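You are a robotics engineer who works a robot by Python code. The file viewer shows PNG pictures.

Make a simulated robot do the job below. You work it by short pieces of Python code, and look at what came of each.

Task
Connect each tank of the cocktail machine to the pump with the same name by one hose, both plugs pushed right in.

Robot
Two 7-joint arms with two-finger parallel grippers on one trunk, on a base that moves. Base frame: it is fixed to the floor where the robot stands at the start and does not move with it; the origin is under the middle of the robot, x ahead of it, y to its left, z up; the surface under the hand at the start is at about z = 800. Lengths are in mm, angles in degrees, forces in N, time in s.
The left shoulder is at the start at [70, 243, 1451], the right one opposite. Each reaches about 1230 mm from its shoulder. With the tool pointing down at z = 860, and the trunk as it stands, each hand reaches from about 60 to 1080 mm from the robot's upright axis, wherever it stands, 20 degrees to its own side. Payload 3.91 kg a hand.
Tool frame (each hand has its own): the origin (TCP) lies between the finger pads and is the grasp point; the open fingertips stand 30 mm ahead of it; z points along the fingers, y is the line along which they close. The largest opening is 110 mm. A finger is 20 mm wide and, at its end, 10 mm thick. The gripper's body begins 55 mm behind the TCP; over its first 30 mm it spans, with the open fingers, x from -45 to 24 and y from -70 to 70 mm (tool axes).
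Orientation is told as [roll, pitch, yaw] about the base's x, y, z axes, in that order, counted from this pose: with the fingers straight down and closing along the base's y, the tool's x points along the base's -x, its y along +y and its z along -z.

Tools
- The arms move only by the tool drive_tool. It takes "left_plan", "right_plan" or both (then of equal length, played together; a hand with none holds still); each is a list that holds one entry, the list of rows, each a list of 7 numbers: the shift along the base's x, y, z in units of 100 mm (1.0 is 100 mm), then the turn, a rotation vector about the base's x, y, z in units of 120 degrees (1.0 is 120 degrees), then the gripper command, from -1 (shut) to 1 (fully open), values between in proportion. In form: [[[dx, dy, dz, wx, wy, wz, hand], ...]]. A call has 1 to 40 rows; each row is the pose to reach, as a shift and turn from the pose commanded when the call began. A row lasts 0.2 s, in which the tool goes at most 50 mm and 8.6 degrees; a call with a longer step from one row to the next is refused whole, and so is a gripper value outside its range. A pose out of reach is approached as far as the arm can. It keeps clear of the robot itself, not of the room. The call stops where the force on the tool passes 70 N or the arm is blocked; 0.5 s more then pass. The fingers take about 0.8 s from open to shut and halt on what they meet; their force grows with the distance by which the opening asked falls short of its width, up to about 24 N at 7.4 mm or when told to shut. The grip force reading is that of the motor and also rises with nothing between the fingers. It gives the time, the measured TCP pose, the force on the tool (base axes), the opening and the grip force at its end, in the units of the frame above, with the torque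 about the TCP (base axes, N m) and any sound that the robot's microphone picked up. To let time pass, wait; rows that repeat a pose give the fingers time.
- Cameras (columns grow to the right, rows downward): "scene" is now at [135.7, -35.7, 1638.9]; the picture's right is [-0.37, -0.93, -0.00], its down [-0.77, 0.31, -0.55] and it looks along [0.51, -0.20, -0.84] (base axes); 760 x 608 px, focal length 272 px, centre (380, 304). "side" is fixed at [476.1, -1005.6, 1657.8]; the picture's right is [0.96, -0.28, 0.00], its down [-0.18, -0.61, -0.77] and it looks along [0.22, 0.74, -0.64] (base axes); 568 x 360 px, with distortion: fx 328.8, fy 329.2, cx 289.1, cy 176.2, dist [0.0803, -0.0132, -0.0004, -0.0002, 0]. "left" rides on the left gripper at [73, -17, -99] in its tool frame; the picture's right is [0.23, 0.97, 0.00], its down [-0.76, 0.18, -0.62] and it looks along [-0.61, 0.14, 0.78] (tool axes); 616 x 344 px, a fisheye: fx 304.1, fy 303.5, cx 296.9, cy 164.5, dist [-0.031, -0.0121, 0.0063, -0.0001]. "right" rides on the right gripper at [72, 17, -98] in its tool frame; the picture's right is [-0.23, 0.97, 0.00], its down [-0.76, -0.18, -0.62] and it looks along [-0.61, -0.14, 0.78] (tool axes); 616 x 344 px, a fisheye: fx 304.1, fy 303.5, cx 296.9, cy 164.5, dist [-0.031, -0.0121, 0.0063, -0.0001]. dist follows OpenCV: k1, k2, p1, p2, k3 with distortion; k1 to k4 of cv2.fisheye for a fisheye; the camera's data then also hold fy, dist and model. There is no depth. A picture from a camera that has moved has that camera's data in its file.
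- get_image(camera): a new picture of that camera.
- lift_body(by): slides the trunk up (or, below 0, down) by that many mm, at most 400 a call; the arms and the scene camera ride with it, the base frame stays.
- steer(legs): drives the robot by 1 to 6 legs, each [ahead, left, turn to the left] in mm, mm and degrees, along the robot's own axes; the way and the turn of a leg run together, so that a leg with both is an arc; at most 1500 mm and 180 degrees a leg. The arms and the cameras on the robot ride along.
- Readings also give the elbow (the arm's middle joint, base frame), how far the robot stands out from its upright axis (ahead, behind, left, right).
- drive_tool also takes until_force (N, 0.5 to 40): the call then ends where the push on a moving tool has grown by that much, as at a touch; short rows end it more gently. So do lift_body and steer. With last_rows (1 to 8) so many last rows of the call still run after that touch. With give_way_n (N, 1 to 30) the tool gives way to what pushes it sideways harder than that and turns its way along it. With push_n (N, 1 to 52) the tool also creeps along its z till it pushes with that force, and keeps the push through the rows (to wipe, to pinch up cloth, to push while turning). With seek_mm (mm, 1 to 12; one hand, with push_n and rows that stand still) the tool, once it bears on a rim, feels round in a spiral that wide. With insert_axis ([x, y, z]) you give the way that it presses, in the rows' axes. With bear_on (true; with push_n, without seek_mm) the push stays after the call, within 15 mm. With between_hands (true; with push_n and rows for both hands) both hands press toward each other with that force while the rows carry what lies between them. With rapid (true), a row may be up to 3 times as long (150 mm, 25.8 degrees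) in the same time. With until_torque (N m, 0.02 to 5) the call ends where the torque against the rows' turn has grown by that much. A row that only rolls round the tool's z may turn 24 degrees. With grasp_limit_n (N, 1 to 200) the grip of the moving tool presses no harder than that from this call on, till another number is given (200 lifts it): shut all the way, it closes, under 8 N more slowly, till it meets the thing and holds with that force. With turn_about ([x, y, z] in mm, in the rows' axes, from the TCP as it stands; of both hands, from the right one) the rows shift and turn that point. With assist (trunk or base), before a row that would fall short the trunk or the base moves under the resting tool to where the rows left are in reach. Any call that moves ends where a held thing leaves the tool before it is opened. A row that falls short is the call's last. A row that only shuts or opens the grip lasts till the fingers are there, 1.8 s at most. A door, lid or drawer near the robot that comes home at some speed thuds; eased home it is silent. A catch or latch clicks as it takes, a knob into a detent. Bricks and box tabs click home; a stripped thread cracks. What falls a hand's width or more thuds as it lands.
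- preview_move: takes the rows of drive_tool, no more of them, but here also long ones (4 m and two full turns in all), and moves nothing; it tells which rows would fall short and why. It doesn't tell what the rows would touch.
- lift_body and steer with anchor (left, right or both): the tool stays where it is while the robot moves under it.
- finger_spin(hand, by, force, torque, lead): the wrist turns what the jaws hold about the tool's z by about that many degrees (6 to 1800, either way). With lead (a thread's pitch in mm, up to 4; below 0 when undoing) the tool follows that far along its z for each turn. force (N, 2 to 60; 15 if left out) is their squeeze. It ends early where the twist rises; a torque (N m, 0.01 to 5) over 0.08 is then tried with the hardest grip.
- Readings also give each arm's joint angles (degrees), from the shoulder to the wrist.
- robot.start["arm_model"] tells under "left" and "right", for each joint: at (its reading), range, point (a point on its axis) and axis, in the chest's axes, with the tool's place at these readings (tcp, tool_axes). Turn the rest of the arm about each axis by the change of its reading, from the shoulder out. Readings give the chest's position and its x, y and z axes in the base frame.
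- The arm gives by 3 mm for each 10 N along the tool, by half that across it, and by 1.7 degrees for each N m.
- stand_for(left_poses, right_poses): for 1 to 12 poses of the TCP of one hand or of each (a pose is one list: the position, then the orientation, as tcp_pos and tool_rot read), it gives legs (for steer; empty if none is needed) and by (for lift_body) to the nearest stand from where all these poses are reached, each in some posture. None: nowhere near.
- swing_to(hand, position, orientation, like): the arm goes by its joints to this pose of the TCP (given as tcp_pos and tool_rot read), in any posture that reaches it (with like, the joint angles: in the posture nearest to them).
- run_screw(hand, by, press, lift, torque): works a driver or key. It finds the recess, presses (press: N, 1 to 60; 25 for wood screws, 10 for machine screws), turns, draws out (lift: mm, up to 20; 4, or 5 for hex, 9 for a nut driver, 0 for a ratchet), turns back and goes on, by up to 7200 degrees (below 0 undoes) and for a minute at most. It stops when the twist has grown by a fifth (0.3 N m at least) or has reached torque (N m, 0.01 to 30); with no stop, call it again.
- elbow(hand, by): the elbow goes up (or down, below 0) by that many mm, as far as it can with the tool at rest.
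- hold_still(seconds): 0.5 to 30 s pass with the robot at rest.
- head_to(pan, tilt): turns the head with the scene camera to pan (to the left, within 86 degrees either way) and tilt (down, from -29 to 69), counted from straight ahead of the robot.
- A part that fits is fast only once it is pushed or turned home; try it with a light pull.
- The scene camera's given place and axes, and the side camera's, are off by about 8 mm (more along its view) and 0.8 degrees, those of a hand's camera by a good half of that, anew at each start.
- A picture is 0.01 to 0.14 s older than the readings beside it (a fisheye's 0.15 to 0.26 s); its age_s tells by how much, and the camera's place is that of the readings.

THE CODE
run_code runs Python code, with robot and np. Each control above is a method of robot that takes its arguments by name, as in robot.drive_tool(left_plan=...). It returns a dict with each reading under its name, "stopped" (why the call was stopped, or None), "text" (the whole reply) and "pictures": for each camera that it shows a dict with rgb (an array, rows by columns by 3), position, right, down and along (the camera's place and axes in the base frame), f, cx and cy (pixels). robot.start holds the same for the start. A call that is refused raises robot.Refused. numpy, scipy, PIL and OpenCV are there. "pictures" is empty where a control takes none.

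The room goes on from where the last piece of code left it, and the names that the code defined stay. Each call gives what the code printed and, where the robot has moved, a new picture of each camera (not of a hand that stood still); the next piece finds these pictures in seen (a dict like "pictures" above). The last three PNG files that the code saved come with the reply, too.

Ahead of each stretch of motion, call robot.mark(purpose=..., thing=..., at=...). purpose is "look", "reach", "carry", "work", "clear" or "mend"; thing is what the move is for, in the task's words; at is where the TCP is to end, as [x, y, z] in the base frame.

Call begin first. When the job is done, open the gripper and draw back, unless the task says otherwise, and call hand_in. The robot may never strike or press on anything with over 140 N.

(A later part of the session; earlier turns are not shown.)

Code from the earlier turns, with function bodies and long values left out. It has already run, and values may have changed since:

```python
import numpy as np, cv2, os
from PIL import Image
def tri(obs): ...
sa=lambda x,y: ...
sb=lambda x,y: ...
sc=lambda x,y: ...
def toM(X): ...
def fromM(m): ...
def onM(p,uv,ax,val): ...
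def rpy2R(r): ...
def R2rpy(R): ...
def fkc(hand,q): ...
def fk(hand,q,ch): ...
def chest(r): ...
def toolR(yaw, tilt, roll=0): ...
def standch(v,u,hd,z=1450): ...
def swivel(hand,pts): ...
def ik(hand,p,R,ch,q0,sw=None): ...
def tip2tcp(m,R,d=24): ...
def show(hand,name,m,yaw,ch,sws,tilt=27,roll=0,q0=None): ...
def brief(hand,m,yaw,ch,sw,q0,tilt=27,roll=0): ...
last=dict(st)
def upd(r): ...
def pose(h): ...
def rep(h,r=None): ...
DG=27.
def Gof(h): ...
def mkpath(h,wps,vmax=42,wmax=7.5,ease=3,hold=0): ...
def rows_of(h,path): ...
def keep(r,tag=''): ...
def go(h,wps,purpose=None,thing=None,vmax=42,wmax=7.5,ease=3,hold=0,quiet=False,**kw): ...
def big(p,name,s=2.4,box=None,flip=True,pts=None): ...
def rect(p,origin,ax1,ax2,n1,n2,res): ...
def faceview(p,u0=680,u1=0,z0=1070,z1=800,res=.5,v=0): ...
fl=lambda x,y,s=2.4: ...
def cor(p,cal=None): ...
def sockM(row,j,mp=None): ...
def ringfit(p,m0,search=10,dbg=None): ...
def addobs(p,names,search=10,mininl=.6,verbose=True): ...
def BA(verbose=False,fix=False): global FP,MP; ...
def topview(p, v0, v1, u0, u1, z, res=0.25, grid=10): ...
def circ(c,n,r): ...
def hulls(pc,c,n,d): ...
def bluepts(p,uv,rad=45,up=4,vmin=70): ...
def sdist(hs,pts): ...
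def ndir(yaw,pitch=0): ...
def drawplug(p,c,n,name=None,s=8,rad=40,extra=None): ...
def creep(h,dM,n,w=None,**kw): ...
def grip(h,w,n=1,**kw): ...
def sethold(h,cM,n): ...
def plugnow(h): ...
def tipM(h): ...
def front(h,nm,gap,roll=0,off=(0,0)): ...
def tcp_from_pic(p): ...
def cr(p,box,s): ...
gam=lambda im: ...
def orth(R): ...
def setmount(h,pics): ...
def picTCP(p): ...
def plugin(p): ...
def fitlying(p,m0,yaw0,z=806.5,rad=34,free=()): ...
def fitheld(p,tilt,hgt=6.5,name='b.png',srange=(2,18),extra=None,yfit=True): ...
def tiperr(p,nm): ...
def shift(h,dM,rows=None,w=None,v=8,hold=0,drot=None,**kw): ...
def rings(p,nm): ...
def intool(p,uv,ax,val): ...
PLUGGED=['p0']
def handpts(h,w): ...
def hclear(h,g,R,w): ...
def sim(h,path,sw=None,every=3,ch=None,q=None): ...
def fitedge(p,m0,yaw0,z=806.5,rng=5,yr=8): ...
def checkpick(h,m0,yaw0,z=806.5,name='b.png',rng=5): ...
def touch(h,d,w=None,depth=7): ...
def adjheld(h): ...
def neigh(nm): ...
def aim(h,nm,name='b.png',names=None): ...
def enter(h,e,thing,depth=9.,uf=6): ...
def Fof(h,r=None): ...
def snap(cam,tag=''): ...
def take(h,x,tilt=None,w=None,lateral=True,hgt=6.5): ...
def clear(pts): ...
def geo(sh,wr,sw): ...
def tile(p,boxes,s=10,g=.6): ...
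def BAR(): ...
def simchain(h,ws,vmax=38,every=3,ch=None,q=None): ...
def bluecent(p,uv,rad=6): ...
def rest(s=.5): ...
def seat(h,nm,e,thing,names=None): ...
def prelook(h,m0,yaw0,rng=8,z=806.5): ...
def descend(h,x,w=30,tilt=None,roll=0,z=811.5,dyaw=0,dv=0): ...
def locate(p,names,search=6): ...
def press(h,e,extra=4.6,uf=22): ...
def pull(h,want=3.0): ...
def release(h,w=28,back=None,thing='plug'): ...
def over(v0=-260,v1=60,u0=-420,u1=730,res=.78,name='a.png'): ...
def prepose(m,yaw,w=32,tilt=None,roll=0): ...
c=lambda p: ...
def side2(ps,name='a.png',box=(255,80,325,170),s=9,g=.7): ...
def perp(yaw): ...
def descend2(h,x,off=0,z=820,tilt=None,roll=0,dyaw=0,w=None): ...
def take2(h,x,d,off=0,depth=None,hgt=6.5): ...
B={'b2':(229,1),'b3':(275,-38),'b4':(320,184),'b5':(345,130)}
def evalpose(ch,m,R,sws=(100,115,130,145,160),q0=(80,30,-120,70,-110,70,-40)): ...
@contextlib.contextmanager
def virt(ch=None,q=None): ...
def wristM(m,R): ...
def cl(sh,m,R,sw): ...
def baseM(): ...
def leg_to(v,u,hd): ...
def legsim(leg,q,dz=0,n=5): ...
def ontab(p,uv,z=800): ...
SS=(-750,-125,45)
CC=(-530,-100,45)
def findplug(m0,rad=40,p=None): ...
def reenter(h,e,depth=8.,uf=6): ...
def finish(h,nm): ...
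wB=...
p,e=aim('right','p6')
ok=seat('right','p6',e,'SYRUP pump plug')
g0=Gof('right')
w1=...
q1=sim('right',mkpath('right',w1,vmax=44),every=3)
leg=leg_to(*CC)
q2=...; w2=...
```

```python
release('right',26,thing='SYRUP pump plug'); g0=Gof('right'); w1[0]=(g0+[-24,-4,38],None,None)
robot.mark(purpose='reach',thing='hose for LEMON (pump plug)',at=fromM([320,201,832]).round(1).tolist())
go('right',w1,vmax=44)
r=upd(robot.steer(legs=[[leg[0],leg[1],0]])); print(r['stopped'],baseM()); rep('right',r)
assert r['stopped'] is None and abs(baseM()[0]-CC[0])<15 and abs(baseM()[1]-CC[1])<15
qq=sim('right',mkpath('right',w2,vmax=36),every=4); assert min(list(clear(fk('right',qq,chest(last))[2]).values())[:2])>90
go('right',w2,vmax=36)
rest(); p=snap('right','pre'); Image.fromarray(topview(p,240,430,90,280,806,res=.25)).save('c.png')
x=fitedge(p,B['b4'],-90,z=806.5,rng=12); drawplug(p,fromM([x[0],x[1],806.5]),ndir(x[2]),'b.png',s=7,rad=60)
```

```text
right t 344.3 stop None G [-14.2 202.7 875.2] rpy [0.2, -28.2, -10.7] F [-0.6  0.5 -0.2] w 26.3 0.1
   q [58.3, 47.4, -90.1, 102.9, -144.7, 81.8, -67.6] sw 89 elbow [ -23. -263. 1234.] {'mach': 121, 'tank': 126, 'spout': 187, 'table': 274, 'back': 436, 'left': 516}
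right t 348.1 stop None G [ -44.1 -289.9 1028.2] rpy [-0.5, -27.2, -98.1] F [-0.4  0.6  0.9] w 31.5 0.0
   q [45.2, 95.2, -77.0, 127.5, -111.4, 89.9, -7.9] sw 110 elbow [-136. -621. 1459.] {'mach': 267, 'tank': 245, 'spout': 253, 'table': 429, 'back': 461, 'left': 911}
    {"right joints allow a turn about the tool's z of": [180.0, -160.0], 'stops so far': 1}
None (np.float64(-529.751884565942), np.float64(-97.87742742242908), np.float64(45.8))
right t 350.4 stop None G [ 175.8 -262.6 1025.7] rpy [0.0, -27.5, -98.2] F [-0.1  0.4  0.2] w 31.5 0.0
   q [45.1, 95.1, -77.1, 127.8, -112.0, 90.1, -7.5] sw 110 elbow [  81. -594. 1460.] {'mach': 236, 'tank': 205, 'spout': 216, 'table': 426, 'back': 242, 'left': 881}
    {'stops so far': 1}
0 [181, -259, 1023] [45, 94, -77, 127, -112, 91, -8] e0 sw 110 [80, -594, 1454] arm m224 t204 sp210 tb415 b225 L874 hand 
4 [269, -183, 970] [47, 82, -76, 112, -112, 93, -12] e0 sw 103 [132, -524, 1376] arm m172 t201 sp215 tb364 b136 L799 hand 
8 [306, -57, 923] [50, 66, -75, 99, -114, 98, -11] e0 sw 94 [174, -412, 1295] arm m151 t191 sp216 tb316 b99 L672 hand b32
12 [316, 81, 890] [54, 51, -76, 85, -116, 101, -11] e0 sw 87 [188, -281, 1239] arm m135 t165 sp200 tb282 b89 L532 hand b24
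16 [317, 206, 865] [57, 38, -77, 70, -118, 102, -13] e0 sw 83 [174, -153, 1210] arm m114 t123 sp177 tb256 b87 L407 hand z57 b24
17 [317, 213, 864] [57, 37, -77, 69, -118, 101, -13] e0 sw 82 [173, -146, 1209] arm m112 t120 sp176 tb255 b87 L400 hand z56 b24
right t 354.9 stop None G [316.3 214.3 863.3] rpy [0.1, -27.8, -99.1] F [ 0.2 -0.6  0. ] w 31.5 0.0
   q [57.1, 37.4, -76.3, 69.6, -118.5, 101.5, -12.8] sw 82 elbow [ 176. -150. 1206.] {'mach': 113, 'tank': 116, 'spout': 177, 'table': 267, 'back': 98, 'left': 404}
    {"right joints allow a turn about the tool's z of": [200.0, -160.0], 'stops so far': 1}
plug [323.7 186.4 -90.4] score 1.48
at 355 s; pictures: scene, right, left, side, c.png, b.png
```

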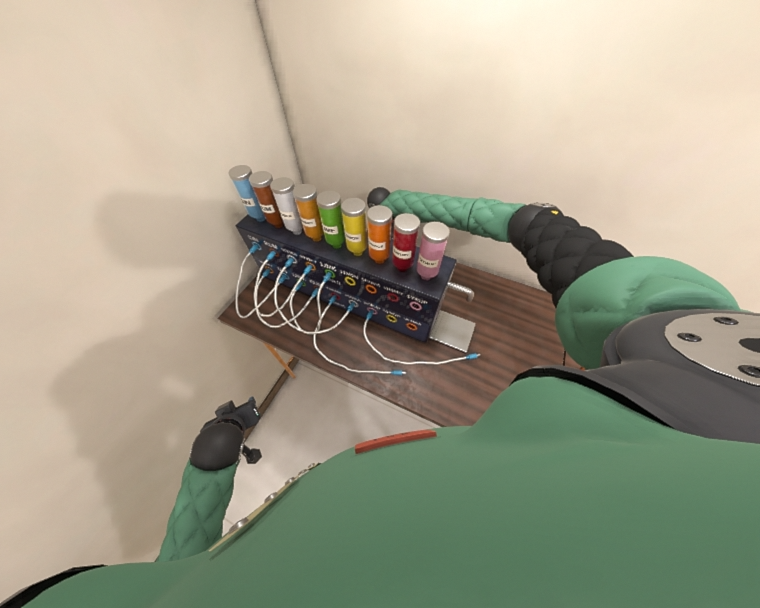

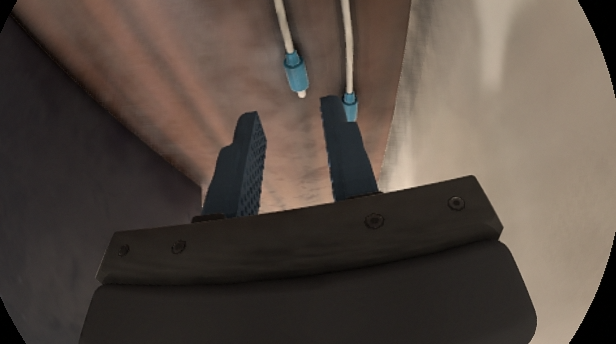

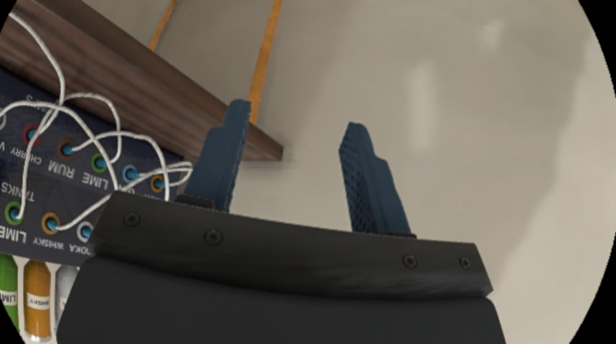

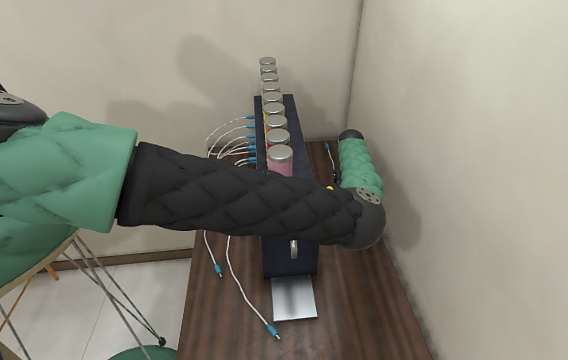

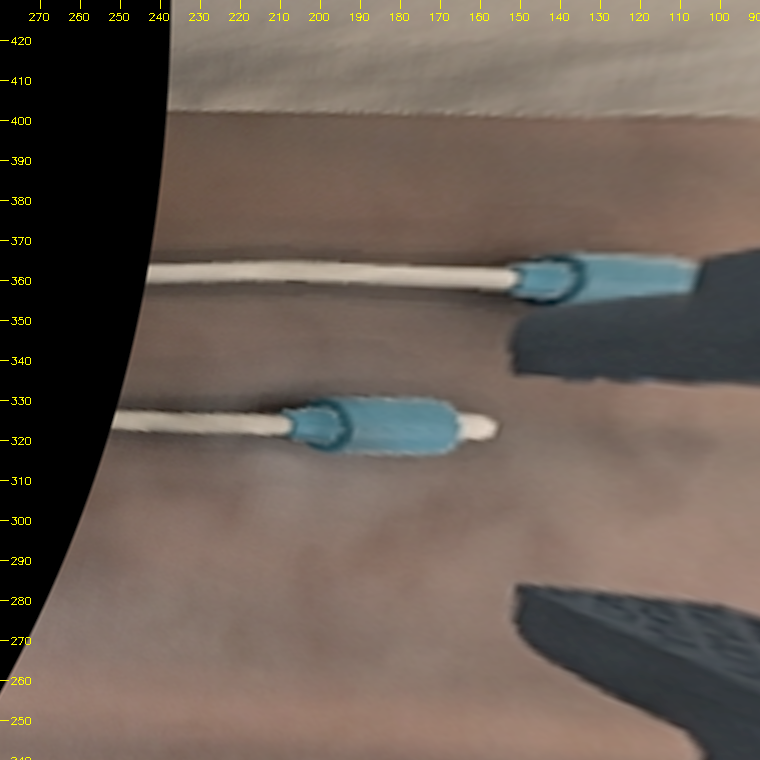

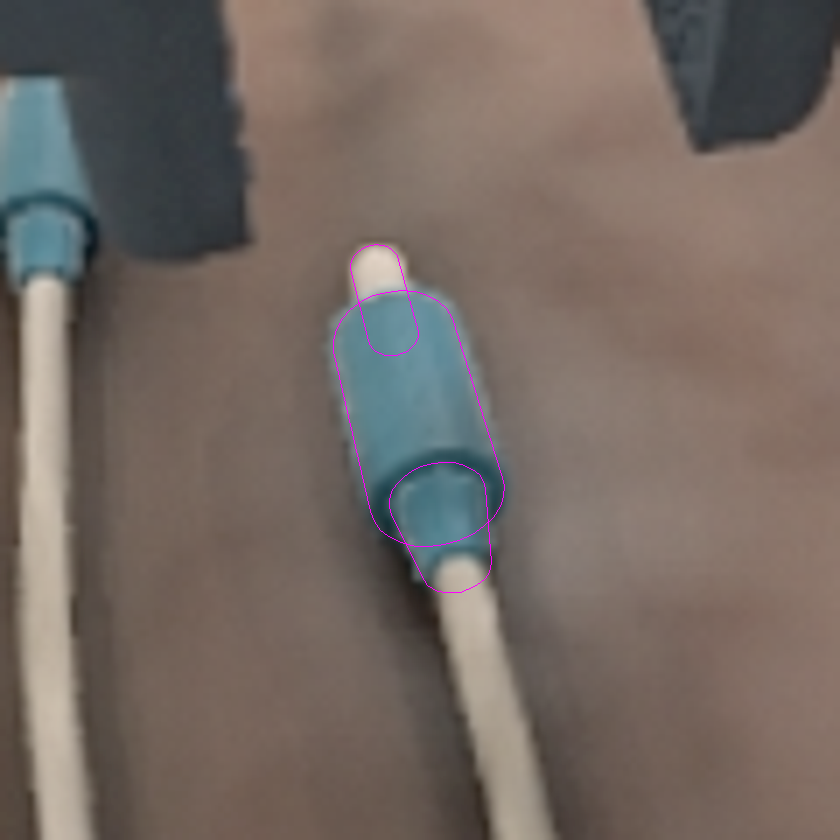

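```python
B['b5']=(360.5,128.)
r=upd(robot.elbow(hand='right',by=85)); rep('right',r)
descend('right',x,w=31.5); rest(); rep('right'); q=take('right',x)
```

```text
right t 356.8 stop None G [316.3 214.2 863.2] rpy [0.1, -27.9, -99.1] F [-0.   0.6  0.4] w 31.5 0.2
   q [71.0, 37.5, -101.9, 69.5, -101.7, 90.2, -8.6] sw 102 elbow [ 205. -119. 1291.] {'mach': 135, 'tank': 130, 'spout': 229, 'table': 266, 'back': 98, 'left': 404}
    {'stops so far': 1}
right t 359.0 stop None G [324.8 189.9 813.2] rpy [0.0, -27.8, -100.0] F [-0.7 -0.7  0.4] w 31.5 0.1
   q [67.7, 37.2, -102.2, 65.8, -102.5, 86.7, -10.0] sw 103 elbow [ 197. -124. 1270.] {'mach': 121, 'tank': 130, 'spout': 202, 'table': 215, 'back': 87, 'left': 428}
plug [321.5 186.  -91.4] score 1.34
needed shift [-4.2 -3.4  0. ] along 3.5 yaw diff -1.3 G [325.7 191.  813.3]
right t 361.3 stop stopped in row 8 (right hand): the force on the tool changed by as much as was asked; the commanded pose now lies on the row's line, as far along as the tool got G [321.1 188.4 808.4] rpy [0.0, -27.9, -100.1] F [-0.2  0.1  0. ] w 31.5 0.1
   q [67.3, 37.0, -102.2, 65.8, -102.6, 86.4, -9.7] sw 103 elbow [ 193. -123. 1265.] {'mach': 116, 'tank': 128, 'spout': 197, 'table': 209, 'back': 92, 'left': 428}
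right t 362.5 stop None G [321.2 188.9 808.2] rpy [-0.2, -27.7, -100.6] F [-0.5 -0.1  0.3] w 12.2 23.8
   q [67.2, 36.9, -102.1, 65.5, -102.4, 86.5, -9.5] sw 103 elbow [ 193. -126. 1264.] {'mach': 116, 'tank': 128, 'spout': 197, 'table': 208, 'back': 91, 'left': 428}
    {'left_mean force': [0.03, -0.1, 0.07], 'right_mean force': [0.18, -0.01, 0.17], "right joints allow a turn about the tool's z of": [180.0, -160.0], 'stops so far': 1}
held s 12.25 dy -0.75 score 8.49 [-3.9 -0.8 30. ]
at 363 s; pictures: scene, right, side, a.png, b.png
```

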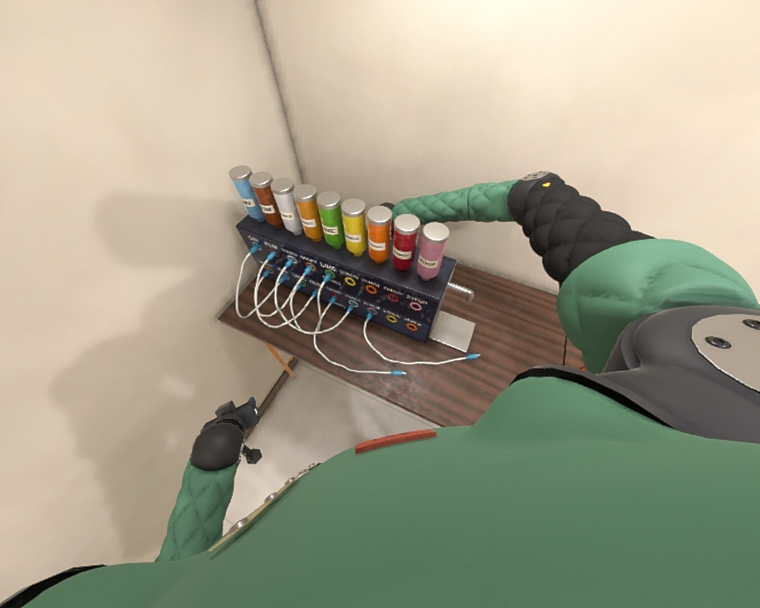

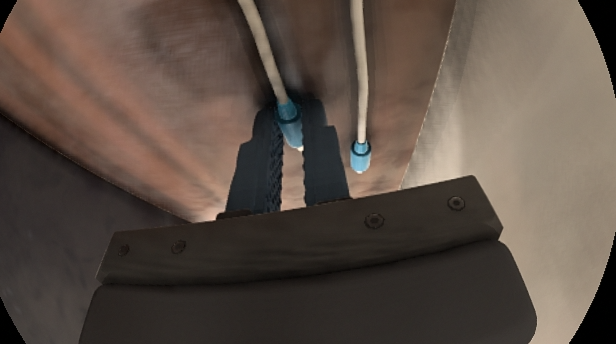

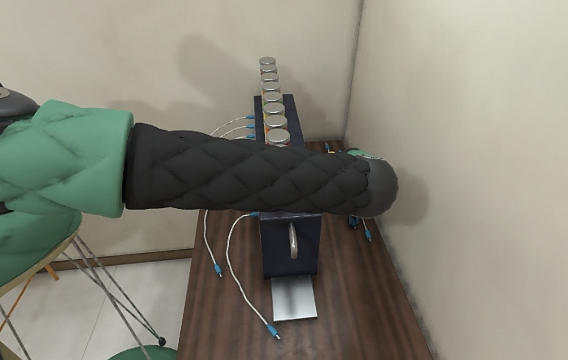

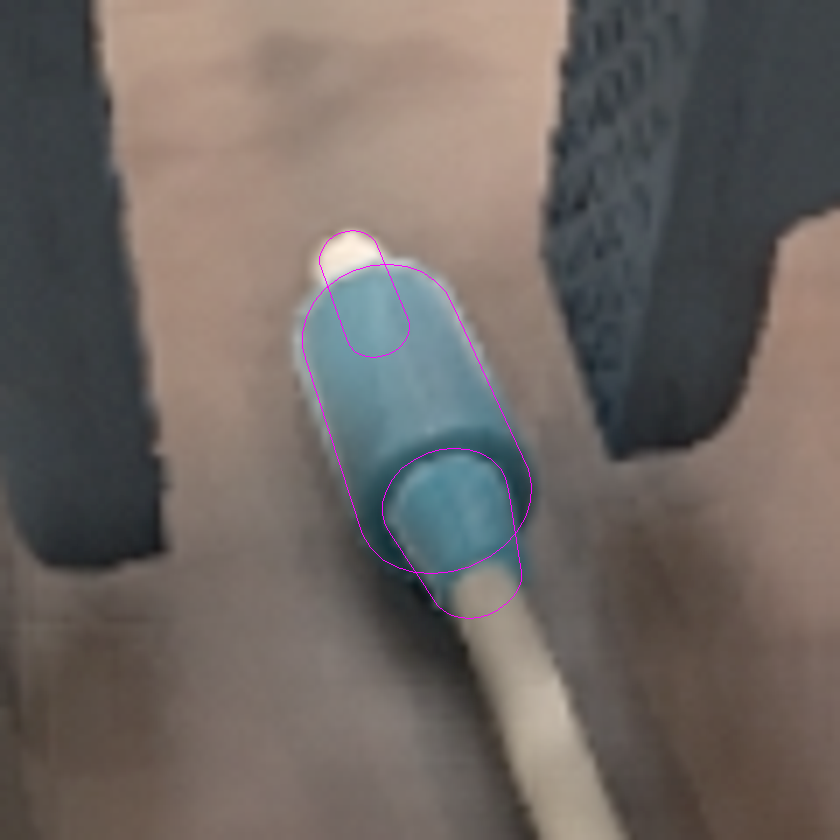

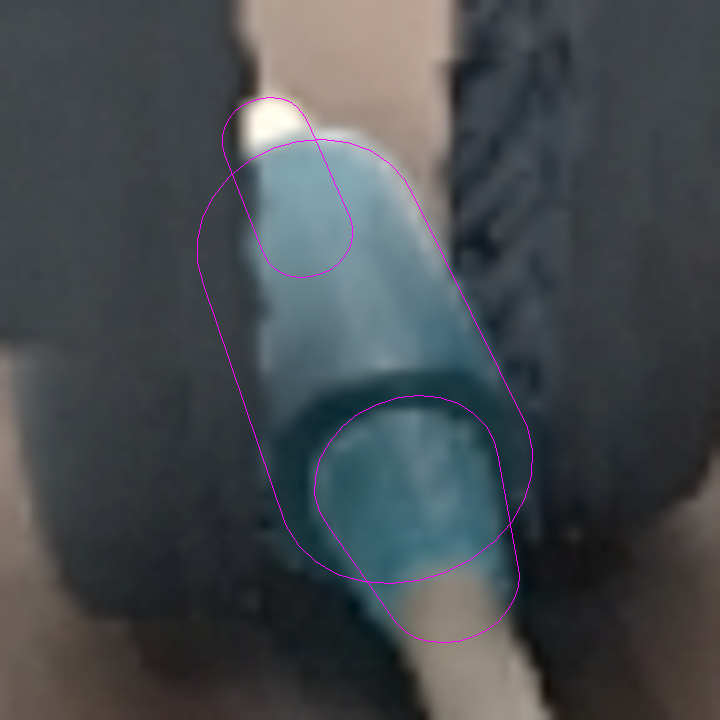

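```python
g0=Gof('right')
wA=[(g0+[-3,-22,40],None,None),(np.array([305,0,925]),toolR(-90,27),None),(np.array([280,-170,1020]),toolR(-88,24),None),(np.array([245,-280,1120]),toolR(-82,21),None),(np.array([205,-310,1185]),toolR(-70,18),None)]
qA=sim('right',mkpath('right',wA,vmax=38),every=3); leg=leg_to(*SS); print(leg); legsim(leg,qA,n=1)
g,R=front('right','p7',10)
wB=[(np.array([-60,-275,1150]),toolR(-32,17),None),(np.array([-78,-165,1070]),toolR(15,15),None),(np.array([-76,-30,960]),toolR(48,15),None),(np.array([-68,80,890]),toolR(45,20),None),(g+[-14,-10,3],toolR(12,27),None),(g,R,None)]
with virt(standch(*SS,1450),qA):
    print('at S',Gof('right')); qB=sim('right',mkpath('right',wB,vmax=34),every=2)
```

```text
0 [322, 188, 815] [68, 37, -102, 66, -102, 87, -10] e0 sw 103 [194, -126, 1268] arm m124 t135 sp203 tb207 b79 L425 hand z7 b18
3 [316, 123, 878] [71, 47, -102, 80, -102, 90, -6] e0 sw 103 [215, -210, 1312] arm m149 t165 sp229 tb270 b86 L491 hand b24
6 [307, 22, 915] [72, 59, -103, 93, -104, 90, -6] e0 sw 105 [213, -316, 1347] arm m156 t182 sp231 tb308 b95 L594 hand b31
9 [296, -74, 962] [74, 71, -103, 104, -106, 90, -8] e0 sw 105 [187, -420, 1384] arm m168 t190 sp235 tb357 b108 L694 hand b41
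12 [281, -165, 1017] [77, 84, -102, 113, -107, 91, -13] e0 sw 105 [136, -520, 1418] arm m211 t206 sp257 tb415 b125 L792 hand b55
15 [260, -248, 1082] [79, 96, -99, 121, -108, 93, -22] e0 sw 102 [62, -607, 1446] arm m294 t254 sp304 tb483 b150 L881 hand 
18 [220, -302, 1163] [82, 108, -93, 130, -106, 95, -37] e0 sw 98 [-28, -676, 1464] arm m390 t316 sp378 tb568 b201 L930 hand 
20 [205, -310, 1185] [83, 112, -91, 132, -106, 95, -43] e0 sw 96 [-54, -690, 1467] arm m416 t333 sp399 tb591 b221 L930 hand 
[-173.6352241179433, 137.54760247461707, -0.7999999999999972]
-530 -98  r G[200, -314, 1196] el[-53, -691, 1470] m426 t340 tb602 L929  l G[-418, 390, 889] el[-965, 112, 1000] m503 t535 tb385 L431 z80
-750 -125  r G[-23, -351, 1196] el[-281, -725, 1470] m452 t373 tb602 L960  l G[-631, 361, 889] el[-1182, 91, 1000] m717 t749 tb562 L459 z80
at S [ -23.3 -350.7 1199.2]
0 [-25, -348, 1198] [82, 111, -92, 133, -106, 95, -44] e0 sw 96 [-281, -725, 1473] arm m452 t373 sp434 tb604 b453 L960 hand 
2 [-38, -326, 1184] [82, 111, -93, 136, -109, 92, -51] e0 sw 97 [-276, -722, 1475] arm m437 t361 sp423 tb591 b477 L960 hand 
4 [-52, -298, 1165] [80, 110, -95, 139, -113, 87, -60] e0 sw 99 [-264, -716, 1475] arm m418 t348 sp410 tb573 b503 L960 hand 
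6 [-62, -267, 1145] [78, 107, -96, 140, -117, 82, -70] e0 sw 101 [-246, -705, 1475] arm m397 t333 sp395 tb552 b520 L952 hand 
8 [-70, -236, 1123] [77, 105, -98, 141, -120, 77, -80] e0 sw 102 [-226, -692, 1472] arm m376 t319 sp378 tb531 b531 L937 hand 
10 [-76, -203, 1099] [75, 101, -100, 140, -123, 72, -90] e0 sw 103 [-201, -674, 1466] arm m350 t300 sp356 tb508 b536 L919 hand 
12 [-78, -163, 1068] [73, 96, -101, 138, -125, 67, -100] e0 sw 105 [-166, -645, 1454] arm m314 t273 sp325 tb478 b535 L893 hand 
14 [-78, -120, 1033] [72, 91, -103, 135, -128, 63, -110] e0 sw 106 [-130, -609, 1438] arm m270 t241 sp288 tb442 b529 L863 hand 
16 [-77, -70, 991] [70, 84, -105, 131, -129, 58, -120] e0 sw 106 [-92, -560, 1414] arm m216 t207 sp247 tb400 b495 L824 hand 
18 [-76, -16, 950] [69, 76, -105, 126, -131, 57, -120] e0 sw 106 [-59, -502, 1386] arm m166 t174 sp218 tb360 b462 L774 hand m46
20 [-72, 39, 913] [66, 69, -105, 120, -135, 56, -113] e0 sw 105 [-37, -444, 1354] arm m135 t157 sp200 tb320 b440 L724 hand m32
22 [-65, 93, 886] [63, 62, -103, 116, -143, 58, -103] e0 sw 102 [-26, -390, 1321] arm m131 t155 sp196 tb288 b429 L673 hand m34
24 [-59, 110, 881] [61, 58, -100, 114, -147, 66, -87] e0 sw 99 [-25, -364, 1298] arm m138 t160 sp202 tb279 b428 L644 hand m44
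26 [-51, 122, 878] [59, 55, -98, 112, -148, 73, -73] e0 sw 96 [-26, -338, 1279] arm m137 t158 sp201 tb272 b429 L614 hand m41
28 [-38, 132, 875] [59, 52, -96, 109, -146, 79, -65] e0 sw 94 [-27, -315, 1266] arm m129 t146 sp194 tb267 b430 L585 hand m30 t58 pl52
29 [-36, 133, 875] [58, 52, -95, 109, -146, 80, -64] e0 sw 94 [-27, -313, 1264] arm m128 t144 sp192 tb267 b430 L581 hand m28 t56 pl50
at 363 s; pictures: none, as the robot has not moved
```

```python
robot.mark(purpose='carry',thing='hose for LEMON (pump plug)',at=(fromM(g)-R[:,2]*DG).round(1).tolist())
go('right',wA,vmax=38)
r=upd(robot.steer(legs=[[leg[0],leg[1],0]])); print(r['stopped'],baseM()); rep('right',r)
s=over(-260,420,-520,730,res=1.0)
```

```text
right t 367.3 stop None G [ 204.1 -312.7 1183.6] rpy [0.1, -18.1, -80.2] F [-0.6  0.1 -0.5] w 12.2 23.5
   q [83.8, 111.1, -92.8, 132.7, -106.7, 95.5, -41.9] sw 96 elbow [ -47. -691. 1463.] {'mach': 423, 'tank': 338, 'spout': 403, 'table': 597, 'back': 235, 'left': 936}
    {"right joints allow a turn about the tool's z of": [220.0, -130.0], 'stops so far': 1}
None (np.float64(-744.1485575609095), np.float64(-122.98851279699996), np.float64(46.0))
right t 369.7 stop None G [ -18.7 -338.2 1184.3] rpy [0.2, -18.1, -79.7] F [ 0.4  0.7 -0.2] w 12.2 24.0
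   q [83.7, 111.1, -92.9, 132.8, -106.8, 95.3, -42.3] sw 96 elbow [-267. -715. 1464.] {'mach': 444, 'tank': 367, 'spout': 426, 'table': 597, 'back': 459, 'left': 964}
    {'stops so far': 1}
at 370 s; pictures: scene, right, left, side, a.png
```

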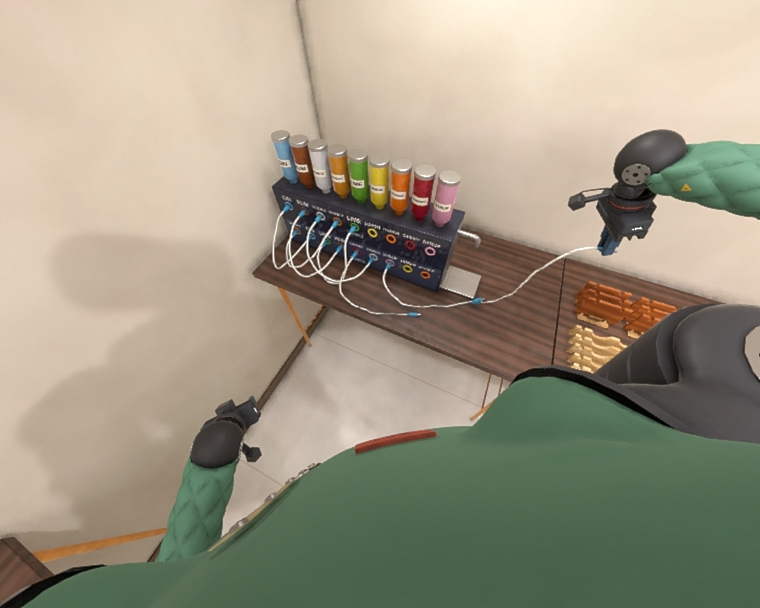

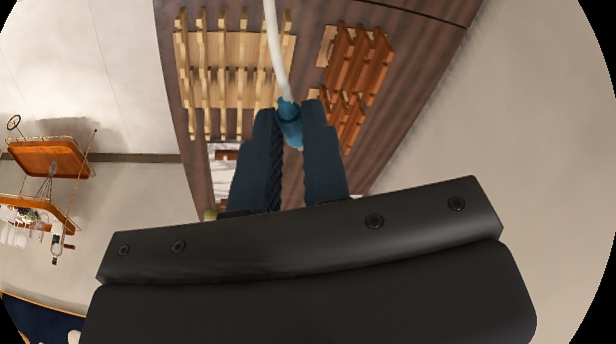

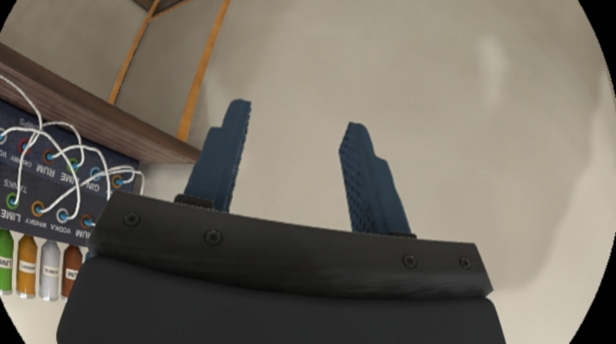

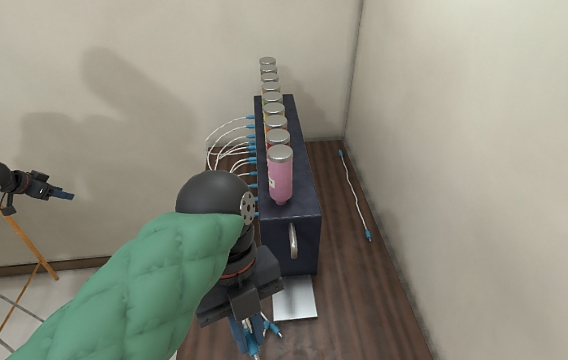

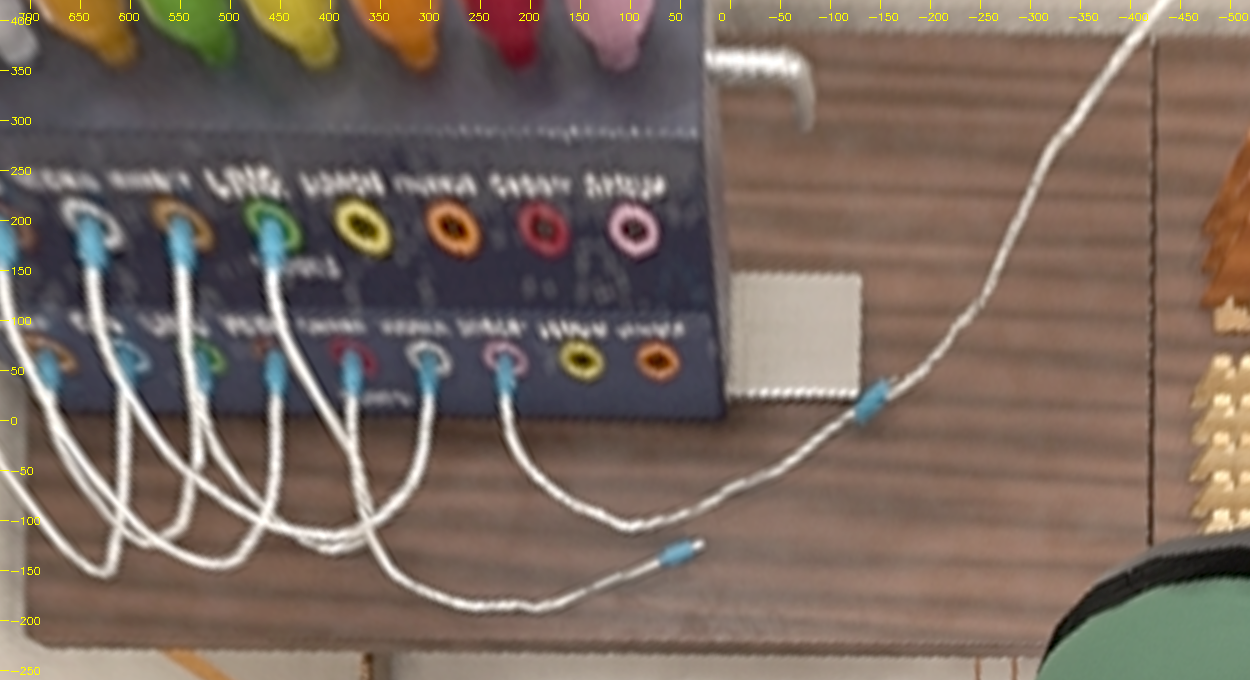

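```python
s=snap('scene'); sd=snap('side')
big(s,'a.png',s=6,box=(430,240,580,340),flip=False); big(sd,'b.png',s=7,box=(220,280,330,360),flip=False)
```

```text
at 371 s; pictures: a.png, b.png
```

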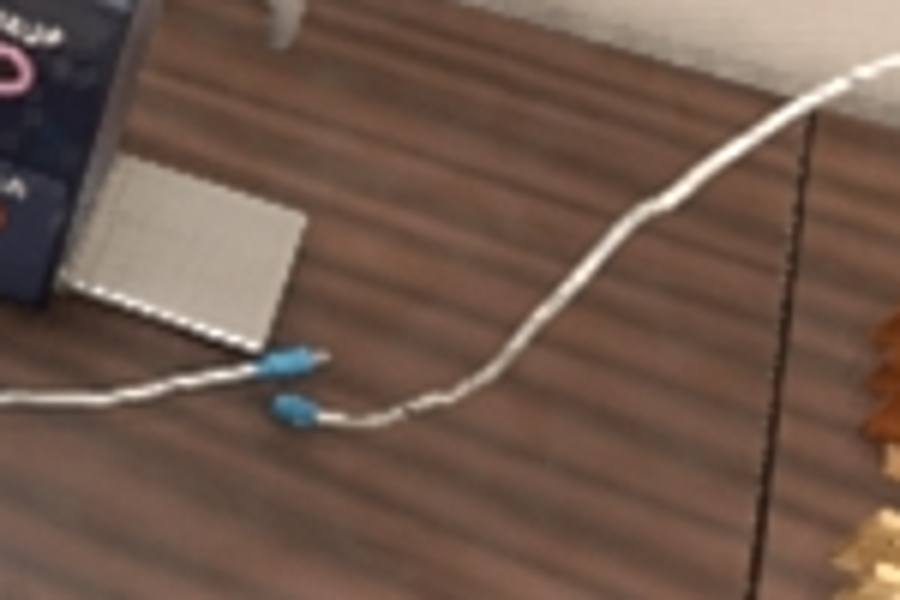

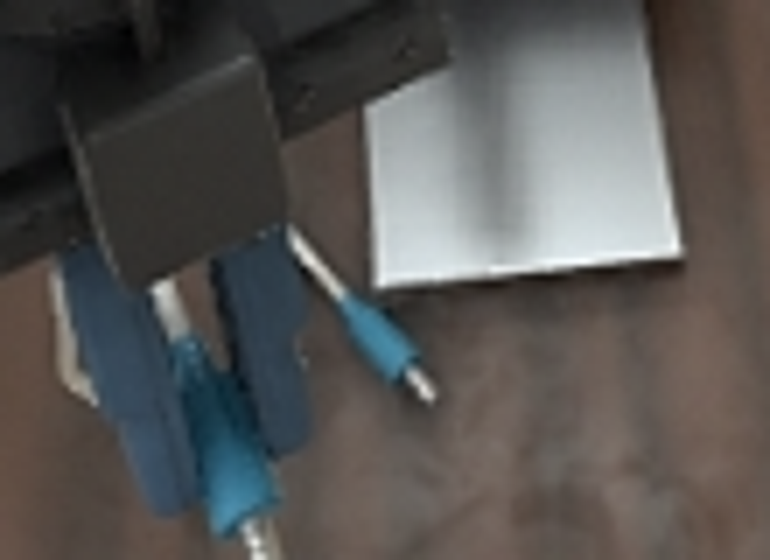

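```python
w=[(np.array([-42,-335,1238]),toolR(-52,17),None)]
sim('right',mkpath('right',w,vmax=9,wmax=4),every=4)
path=mkpath('right',w,vmax=9,wmax=4,ease=2); upd(robot.drive_tool(right_plan=[rows_of('right',path)])); rep('right')
s=over(-260,420,-520,730,res=1.0)
```

```text
0 [-19, -338, 1186] [84, 111, -93, 133, -106, 96, -43] e0 sw 96 [-273, -722, 1464] arm m436 t357 sp417 tb592 b447 L964 hand 
4 [-30, -337, 1211] [85, 113, -90, 135, -105, 96, -51] e0 sw 94 [-289, -731, 1464] arm m461 t378 sp446 tb618 b465 L964 hand 
8 [-41, -335, 1237] [86, 115, -87, 137, -104, 97, -60] e0 sw 92 [-305, -739, 1464] arm m487 t401 sp476 tb644 b483 L964 hand 
9 [-42, -335, 1238] [86, 115, -87, 138, -104, 97, -60] e0 sw 92 [-306, -739, 1464] arm m489 t402 sp477 tb646 b484 L964 hand 
right t 373.9 stop None G [ -41.2 -336.9 1237.1] rpy [0.0, -17.1, -62.0] F [ 0.4 -0.7 -0.5] w 12.2 23.9
   q [85.7, 115.2, -87.6, 138.0, -104.8, 96.5, -59.8] sw 92 elbow [-301. -736. 1464.] {'mach': 498, 'tank': 413, 'spout': 488, 'table': 651, 'back': 498, 'left': 964}
at 374 s; pictures: scene, right, side, a.png
```

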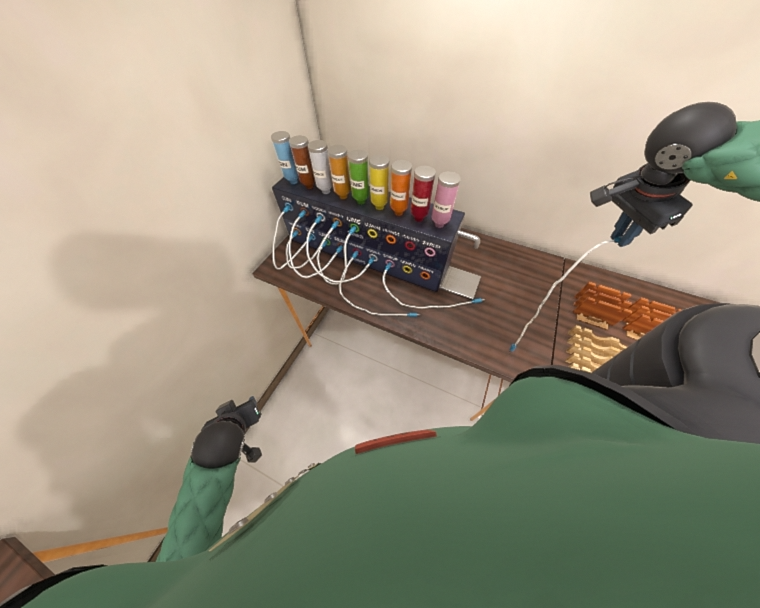

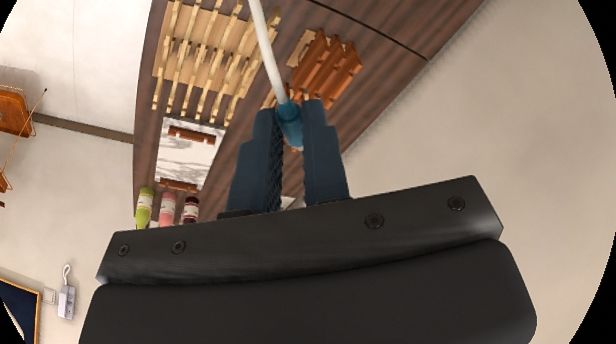

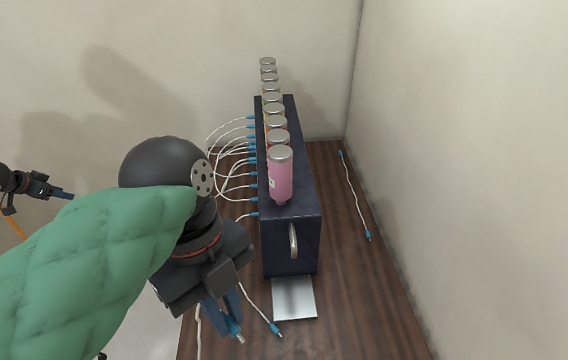

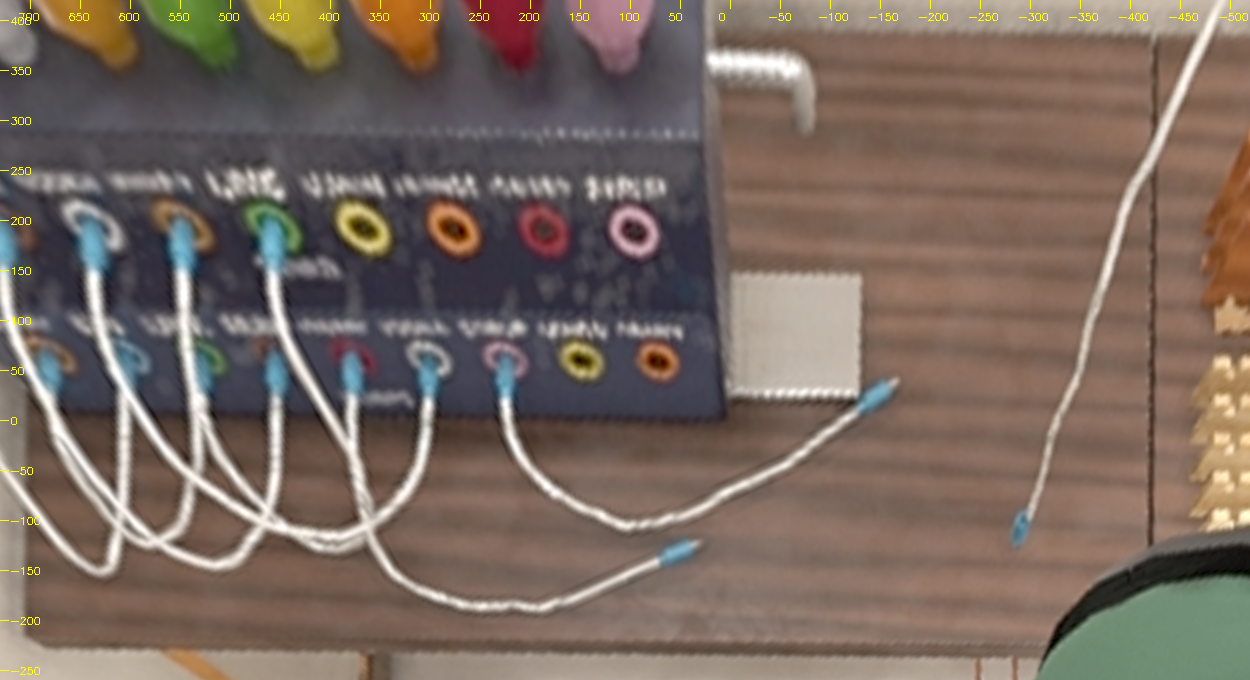

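```python
g,R=front('right','p7',10)
wB=[(np.array([-40,-265,1180]),toolR(-15,16),None),(np.array([-66,-160,1078]),toolR(24,15),None),(np.array([-74,-30,960]),toolR(50,15),None),(np.array([-68,80,890]),toolR(45,20),None),(g+[-14,-10,3],toolR(12,27),None),(g,R,None)]
sim('right',mkpath('right',wB,vmax=34),every=4)
go('right',wB,vmax=34)
rest(.8); s=over(); p,e=aim('right','p7')
```

```text
0 [-41, -335, 1236] [86, 115, -88, 138, -105, 96, -61] e0 sw 92 [-305, -739, 1466] arm m487 t401 sp476 tb643 b485 L964 hand 
4 [-40, -284, 1196] [84, 112, -92, 140, -110, 86, -81] e0 sw 95 [-280, -727, 1467] arm m445 t366 sp438 tb605 b499 L964 hand 
8 [-52, -215, 1132] [80, 106, -98, 140, -117, 74, -101] e0 sw 100 [-229, -696, 1465] arm m377 t312 sp376 tb541 b512 L936 hand 
12 [-70, -122, 1042] [75, 93, -104, 136, -125, 62, -116] e0 sw 105 [-140, -621, 1441] arm m275 t240 sp289 tb452 b519 L869 hand 
16 [-74, -20, 953] [70, 77, -107, 127, -130, 57, -121] e0 sw 106 [-62, -509, 1391] arm m167 t174 sp217 tb362 b465 L779 hand m45
20 [-66, 91, 887] [65, 63, -104, 117, -142, 58, -102] e0 sw 103 [-26, -392, 1326] arm m131 t155 sp196 tb289 b429 L675 hand m34
24 [-51, 122, 878] [61, 56, -99, 113, -148, 74, -72] e0 sw 97 [-25, -337, 1284] arm m138 t157 sp202 tb272 b428 L614 hand m41
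27 [-36, 133, 875] [60, 53, -97, 110, -145, 80, -63] e0 sw 95 [-26, -311, 1270] arm m128 t143 sp193 tb267 b429 L581 hand m28 t56 pl50
right t 383.0 stop None G [-37.2 135.1 875.5] rpy [-0.1, -27.7, -10.7] F [-0.5 -0.5 -1.1] w 12.2 23.9
   q [60.0, 53.2, -96.4, 110.1, -145.5, 80.2, -62.7] sw 95 elbow [ -19. -309. 1269.] {'mach': 138, 'tank': 150, 'spout': 202, 'table': 275, 'back': 430, 'left': 582}
    {"right joints allow a turn about the tool's z of": [260.0, -130.0], 'stops so far': 1}
rings ['p4', 'p5', 'p6', 'p8'] fit [ 0.01 -2.26 -2.01  0.13  0.   -0.02] rms 0.03
tip - socket [-9.67  1.94  0.02] yaw 0.2 pitch -0.1
at 386 s; pictures: scene, right, side, a.png, b.png
```

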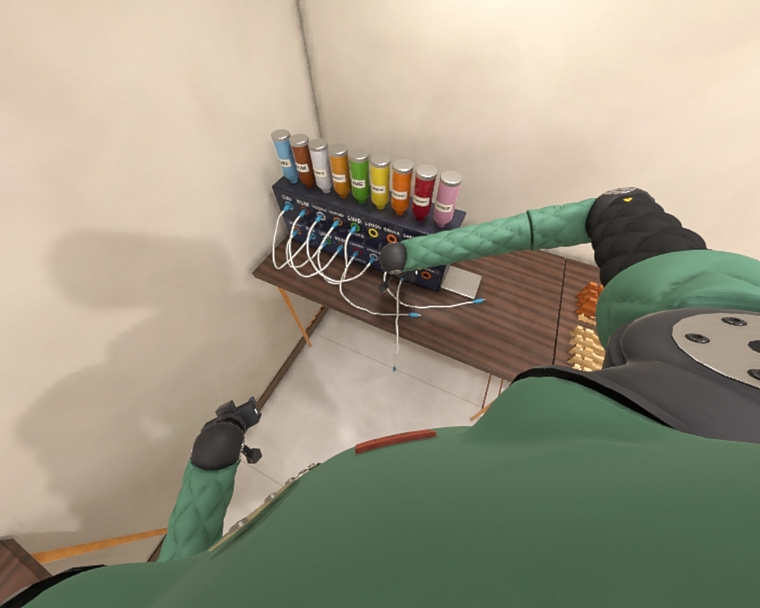

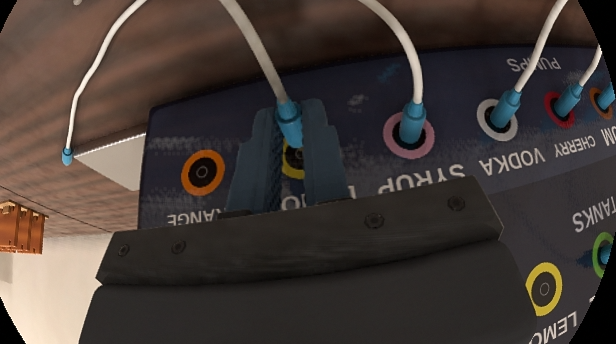

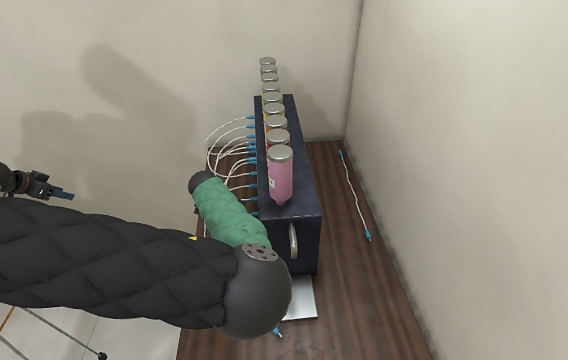

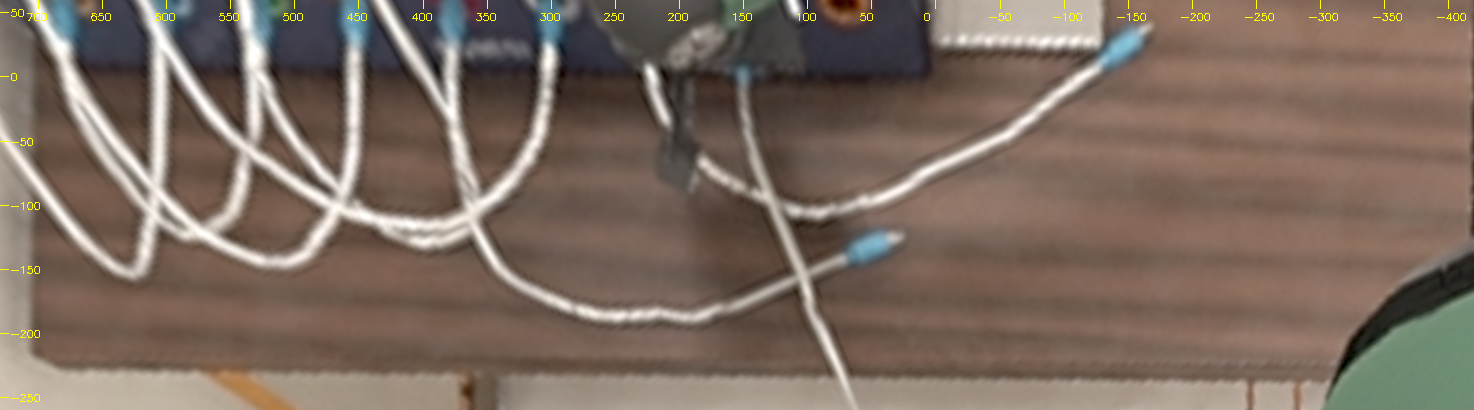

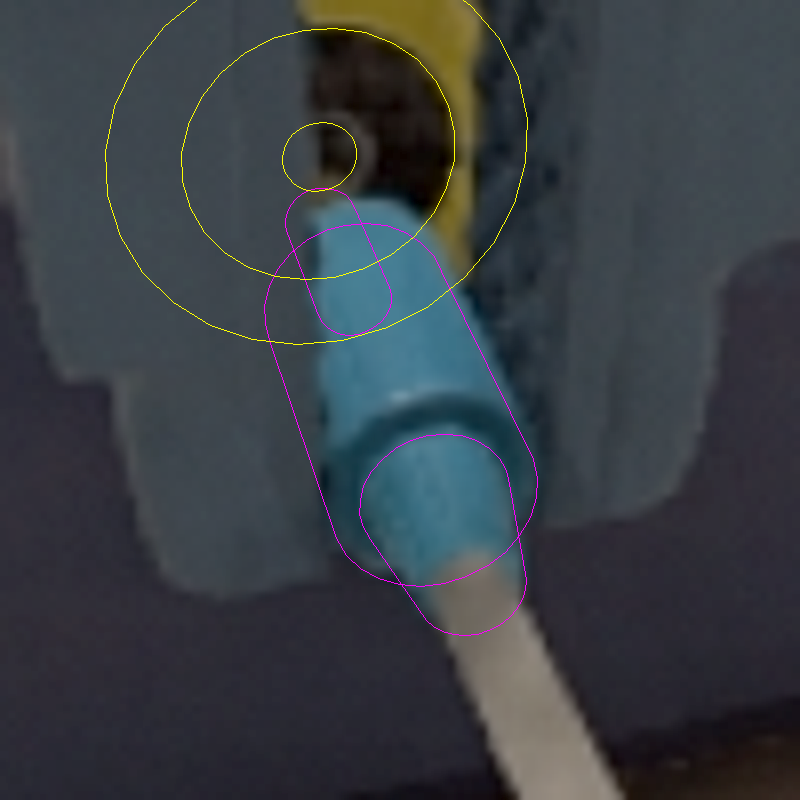

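```python
g0=Gof('right')
wM=[(g0+[-22,-6,30],None,None),(np.array([-82,100,1010]),toolR(-3,24),None),(np.array([-80,-80,1085]),toolR(-8,20),None),(np.array([-30,-260,1150]),toolR(-10,18),None),(np.array([85,-315,1150]),toolR(-5,18),None)]
qM=sim('right',mkpath('right',wM,vmax=27),every=3)
g,R=front('right','p7',10)
wB=[(np.array([25,-160,1140]),toolR(30,16),None),(np.array([-62,-45,1075]),toolR(48,15),None),(np.array([-76,35,975]),toolR(50,15),None),(np.array([-68,92,895]),toolR(42,20),None),(g+[-14,-10,3],toolR(12,27),None),(g,R,None)]
with virt(None,qM): sim('right',mkpath('right',wB,vmax=30),every=2)
```

```text
0 [-40, 136, 881] [60, 53, -96, 111, -145, 81, -63] e0 sw 95 [-23, -310, 1271] arm m132 t144 sp196 tb273 b426 L577 hand m32 pl50
3 [-69, 123, 941] [63, 56, -95, 119, -142, 86, -62] e0 sw 93 [-19, -327, 1294] arm m177 t164 sp238 tb334 b422 L590 hand 
6 [-82, 97, 1013] [66, 61, -92, 125, -134, 90, -62] e0 sw 92 [-17, -362, 1328] arm m228 t174 sp283 tb412 b420 L613 hand 
9 [-82, 28, 1051] [67, 69, -90, 132, -130, 89, -62] e0 sw 94 [-33, -437, 1362] arm m255 t194 sp312 tb452 b436 L679 hand 
12 [-81, -48, 1074] [67, 80, -90, 137, -128, 86, -65] e0 sw 97 [-68, -519, 1398] arm m274 t210 sp328 tb477 b471 L753 hand 
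15 [-76, -122, 1102] [68, 91, -89, 141, -125, 83, -70] e0 sw 100 [-122, -597, 1438] arm m312 t246 sp346 tb507 b525 L826 hand 
18 [-60, -193, 1132] [69, 102, -88, 142, -121, 78, -79] e0 sw 102 [-192, -664, 1476] arm m359 t291 sp371 tb538 b531 L897 hand 
21 [-28, -262, 1150] [69, 110, -87, 139, -116, 73, -89] e0 sw 104 [-258, -707, 1504] arm m402 t336 sp393 tb556 b497 L958 hand 
24 [39, -302, 1150] [70, 112, -87, 130, -113, 68, -102] e0 sw 104 [-270, -713, 1509] arm m420 t355 sp392 tb556 b430 L958 hand 
27 [85, -315, 1150] [70, 111, -86, 124, -110, 67, -109] e0 sw 104 [-260, -708, 1505] arm m430 t364 sp392 tb556 b385 L958 hand 
0 [74, -313, 1157] [70, 110, -86, 124, -110, 67, -110] e0 sw 104 [-260, -707, 1506] arm m434 t367 sp399 tb563 b395 L958 hand 
2 [64, -266, 1155] [70, 107, -85, 126, -110, 66, -117] e0 sw 103 [-237, -694, 1497] arm m409 t335 sp381 tb562 b403 L958 hand 
4 [46, -208, 1148] [69, 103, -85, 127, -109, 65, -125] e0 sw 102 [-206, -673, 1485] arm m377 t295 sp359 tb556 b415 L945 hand 
6 [22, -154, 1139] [69, 99, -85, 129, -110, 66, -130] e0 sw 100 [-174, -648, 1470] arm m345 t256 sp340 tb547 b432 L900 hand 
8 [-14, -109, 1121] [68, 94, -86, 131, -112, 65, -132] e0 sw 100 [-147, -622, 1456] arm m315 t225 sp324 tb530 b461 L861 hand 
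10 [-49, -69, 1094] [67, 89, -87, 133, -115, 65, -131] e0 sw 100 [-119, -591, 1437] arm m285 t203 sp310 tb504 b491 L825 hand 
12 [-67, -27, 1058] [65, 83, -89, 131, -120, 65, -128] e0 sw 99 [-88, -548, 1410] arm m245 t176 sp287 tb467 b491 L784 hand m59
14 [-74, 9, 1011] [63, 77, -90, 128, -124, 64, -125] e0 sw 99 [-65, -506, 1381] arm m202 t160 sp256 tb421 b468 L749 hand m54
16 [-76, 43, 963] [60, 72, -92, 123, -128, 62, -123] e0 sw 99 [-50, -464, 1350] arm m164 t151 sp225 tb373 b453 L715 hand m31
18 [-72, 76, 914] [57, 66, -92, 119, -135, 60, -115] e0 sw 98 [-43, -427, 1316] arm m137 t152 sp203 tb321 b446 L688 hand m33
20 [-63, 105, 887] [54, 62, -90, 115, -144, 64, -99] e0 sw 96 [-42, -393, 1281] arm m136 t160 sp201 tb287 b445 L656 hand m40
22 [-56, 117, 880] [52, 58, -88, 114, -149, 72, -84] e0 sw 93 [-43, -369, 1258] arm m140 t164 sp203 tb276 b446 L629 hand m45
24 [-43, 128, 876] [51, 55, -86, 110, -149, 79, -72] e0 sw 90 [-45, -342, 1237] arm m134 t157 sp197 tb268 b448 L596 hand m35 pl56
26 [-36, 133, 875] [51, 53, -85, 109, -148, 82, -68] e0 sw 88 [-46, -330, 1231] arm m128 t150 sp193 tb267 b449 L581 hand m28 t56 pl50
at 386 s; pictures: none, as the robot has not moved
```

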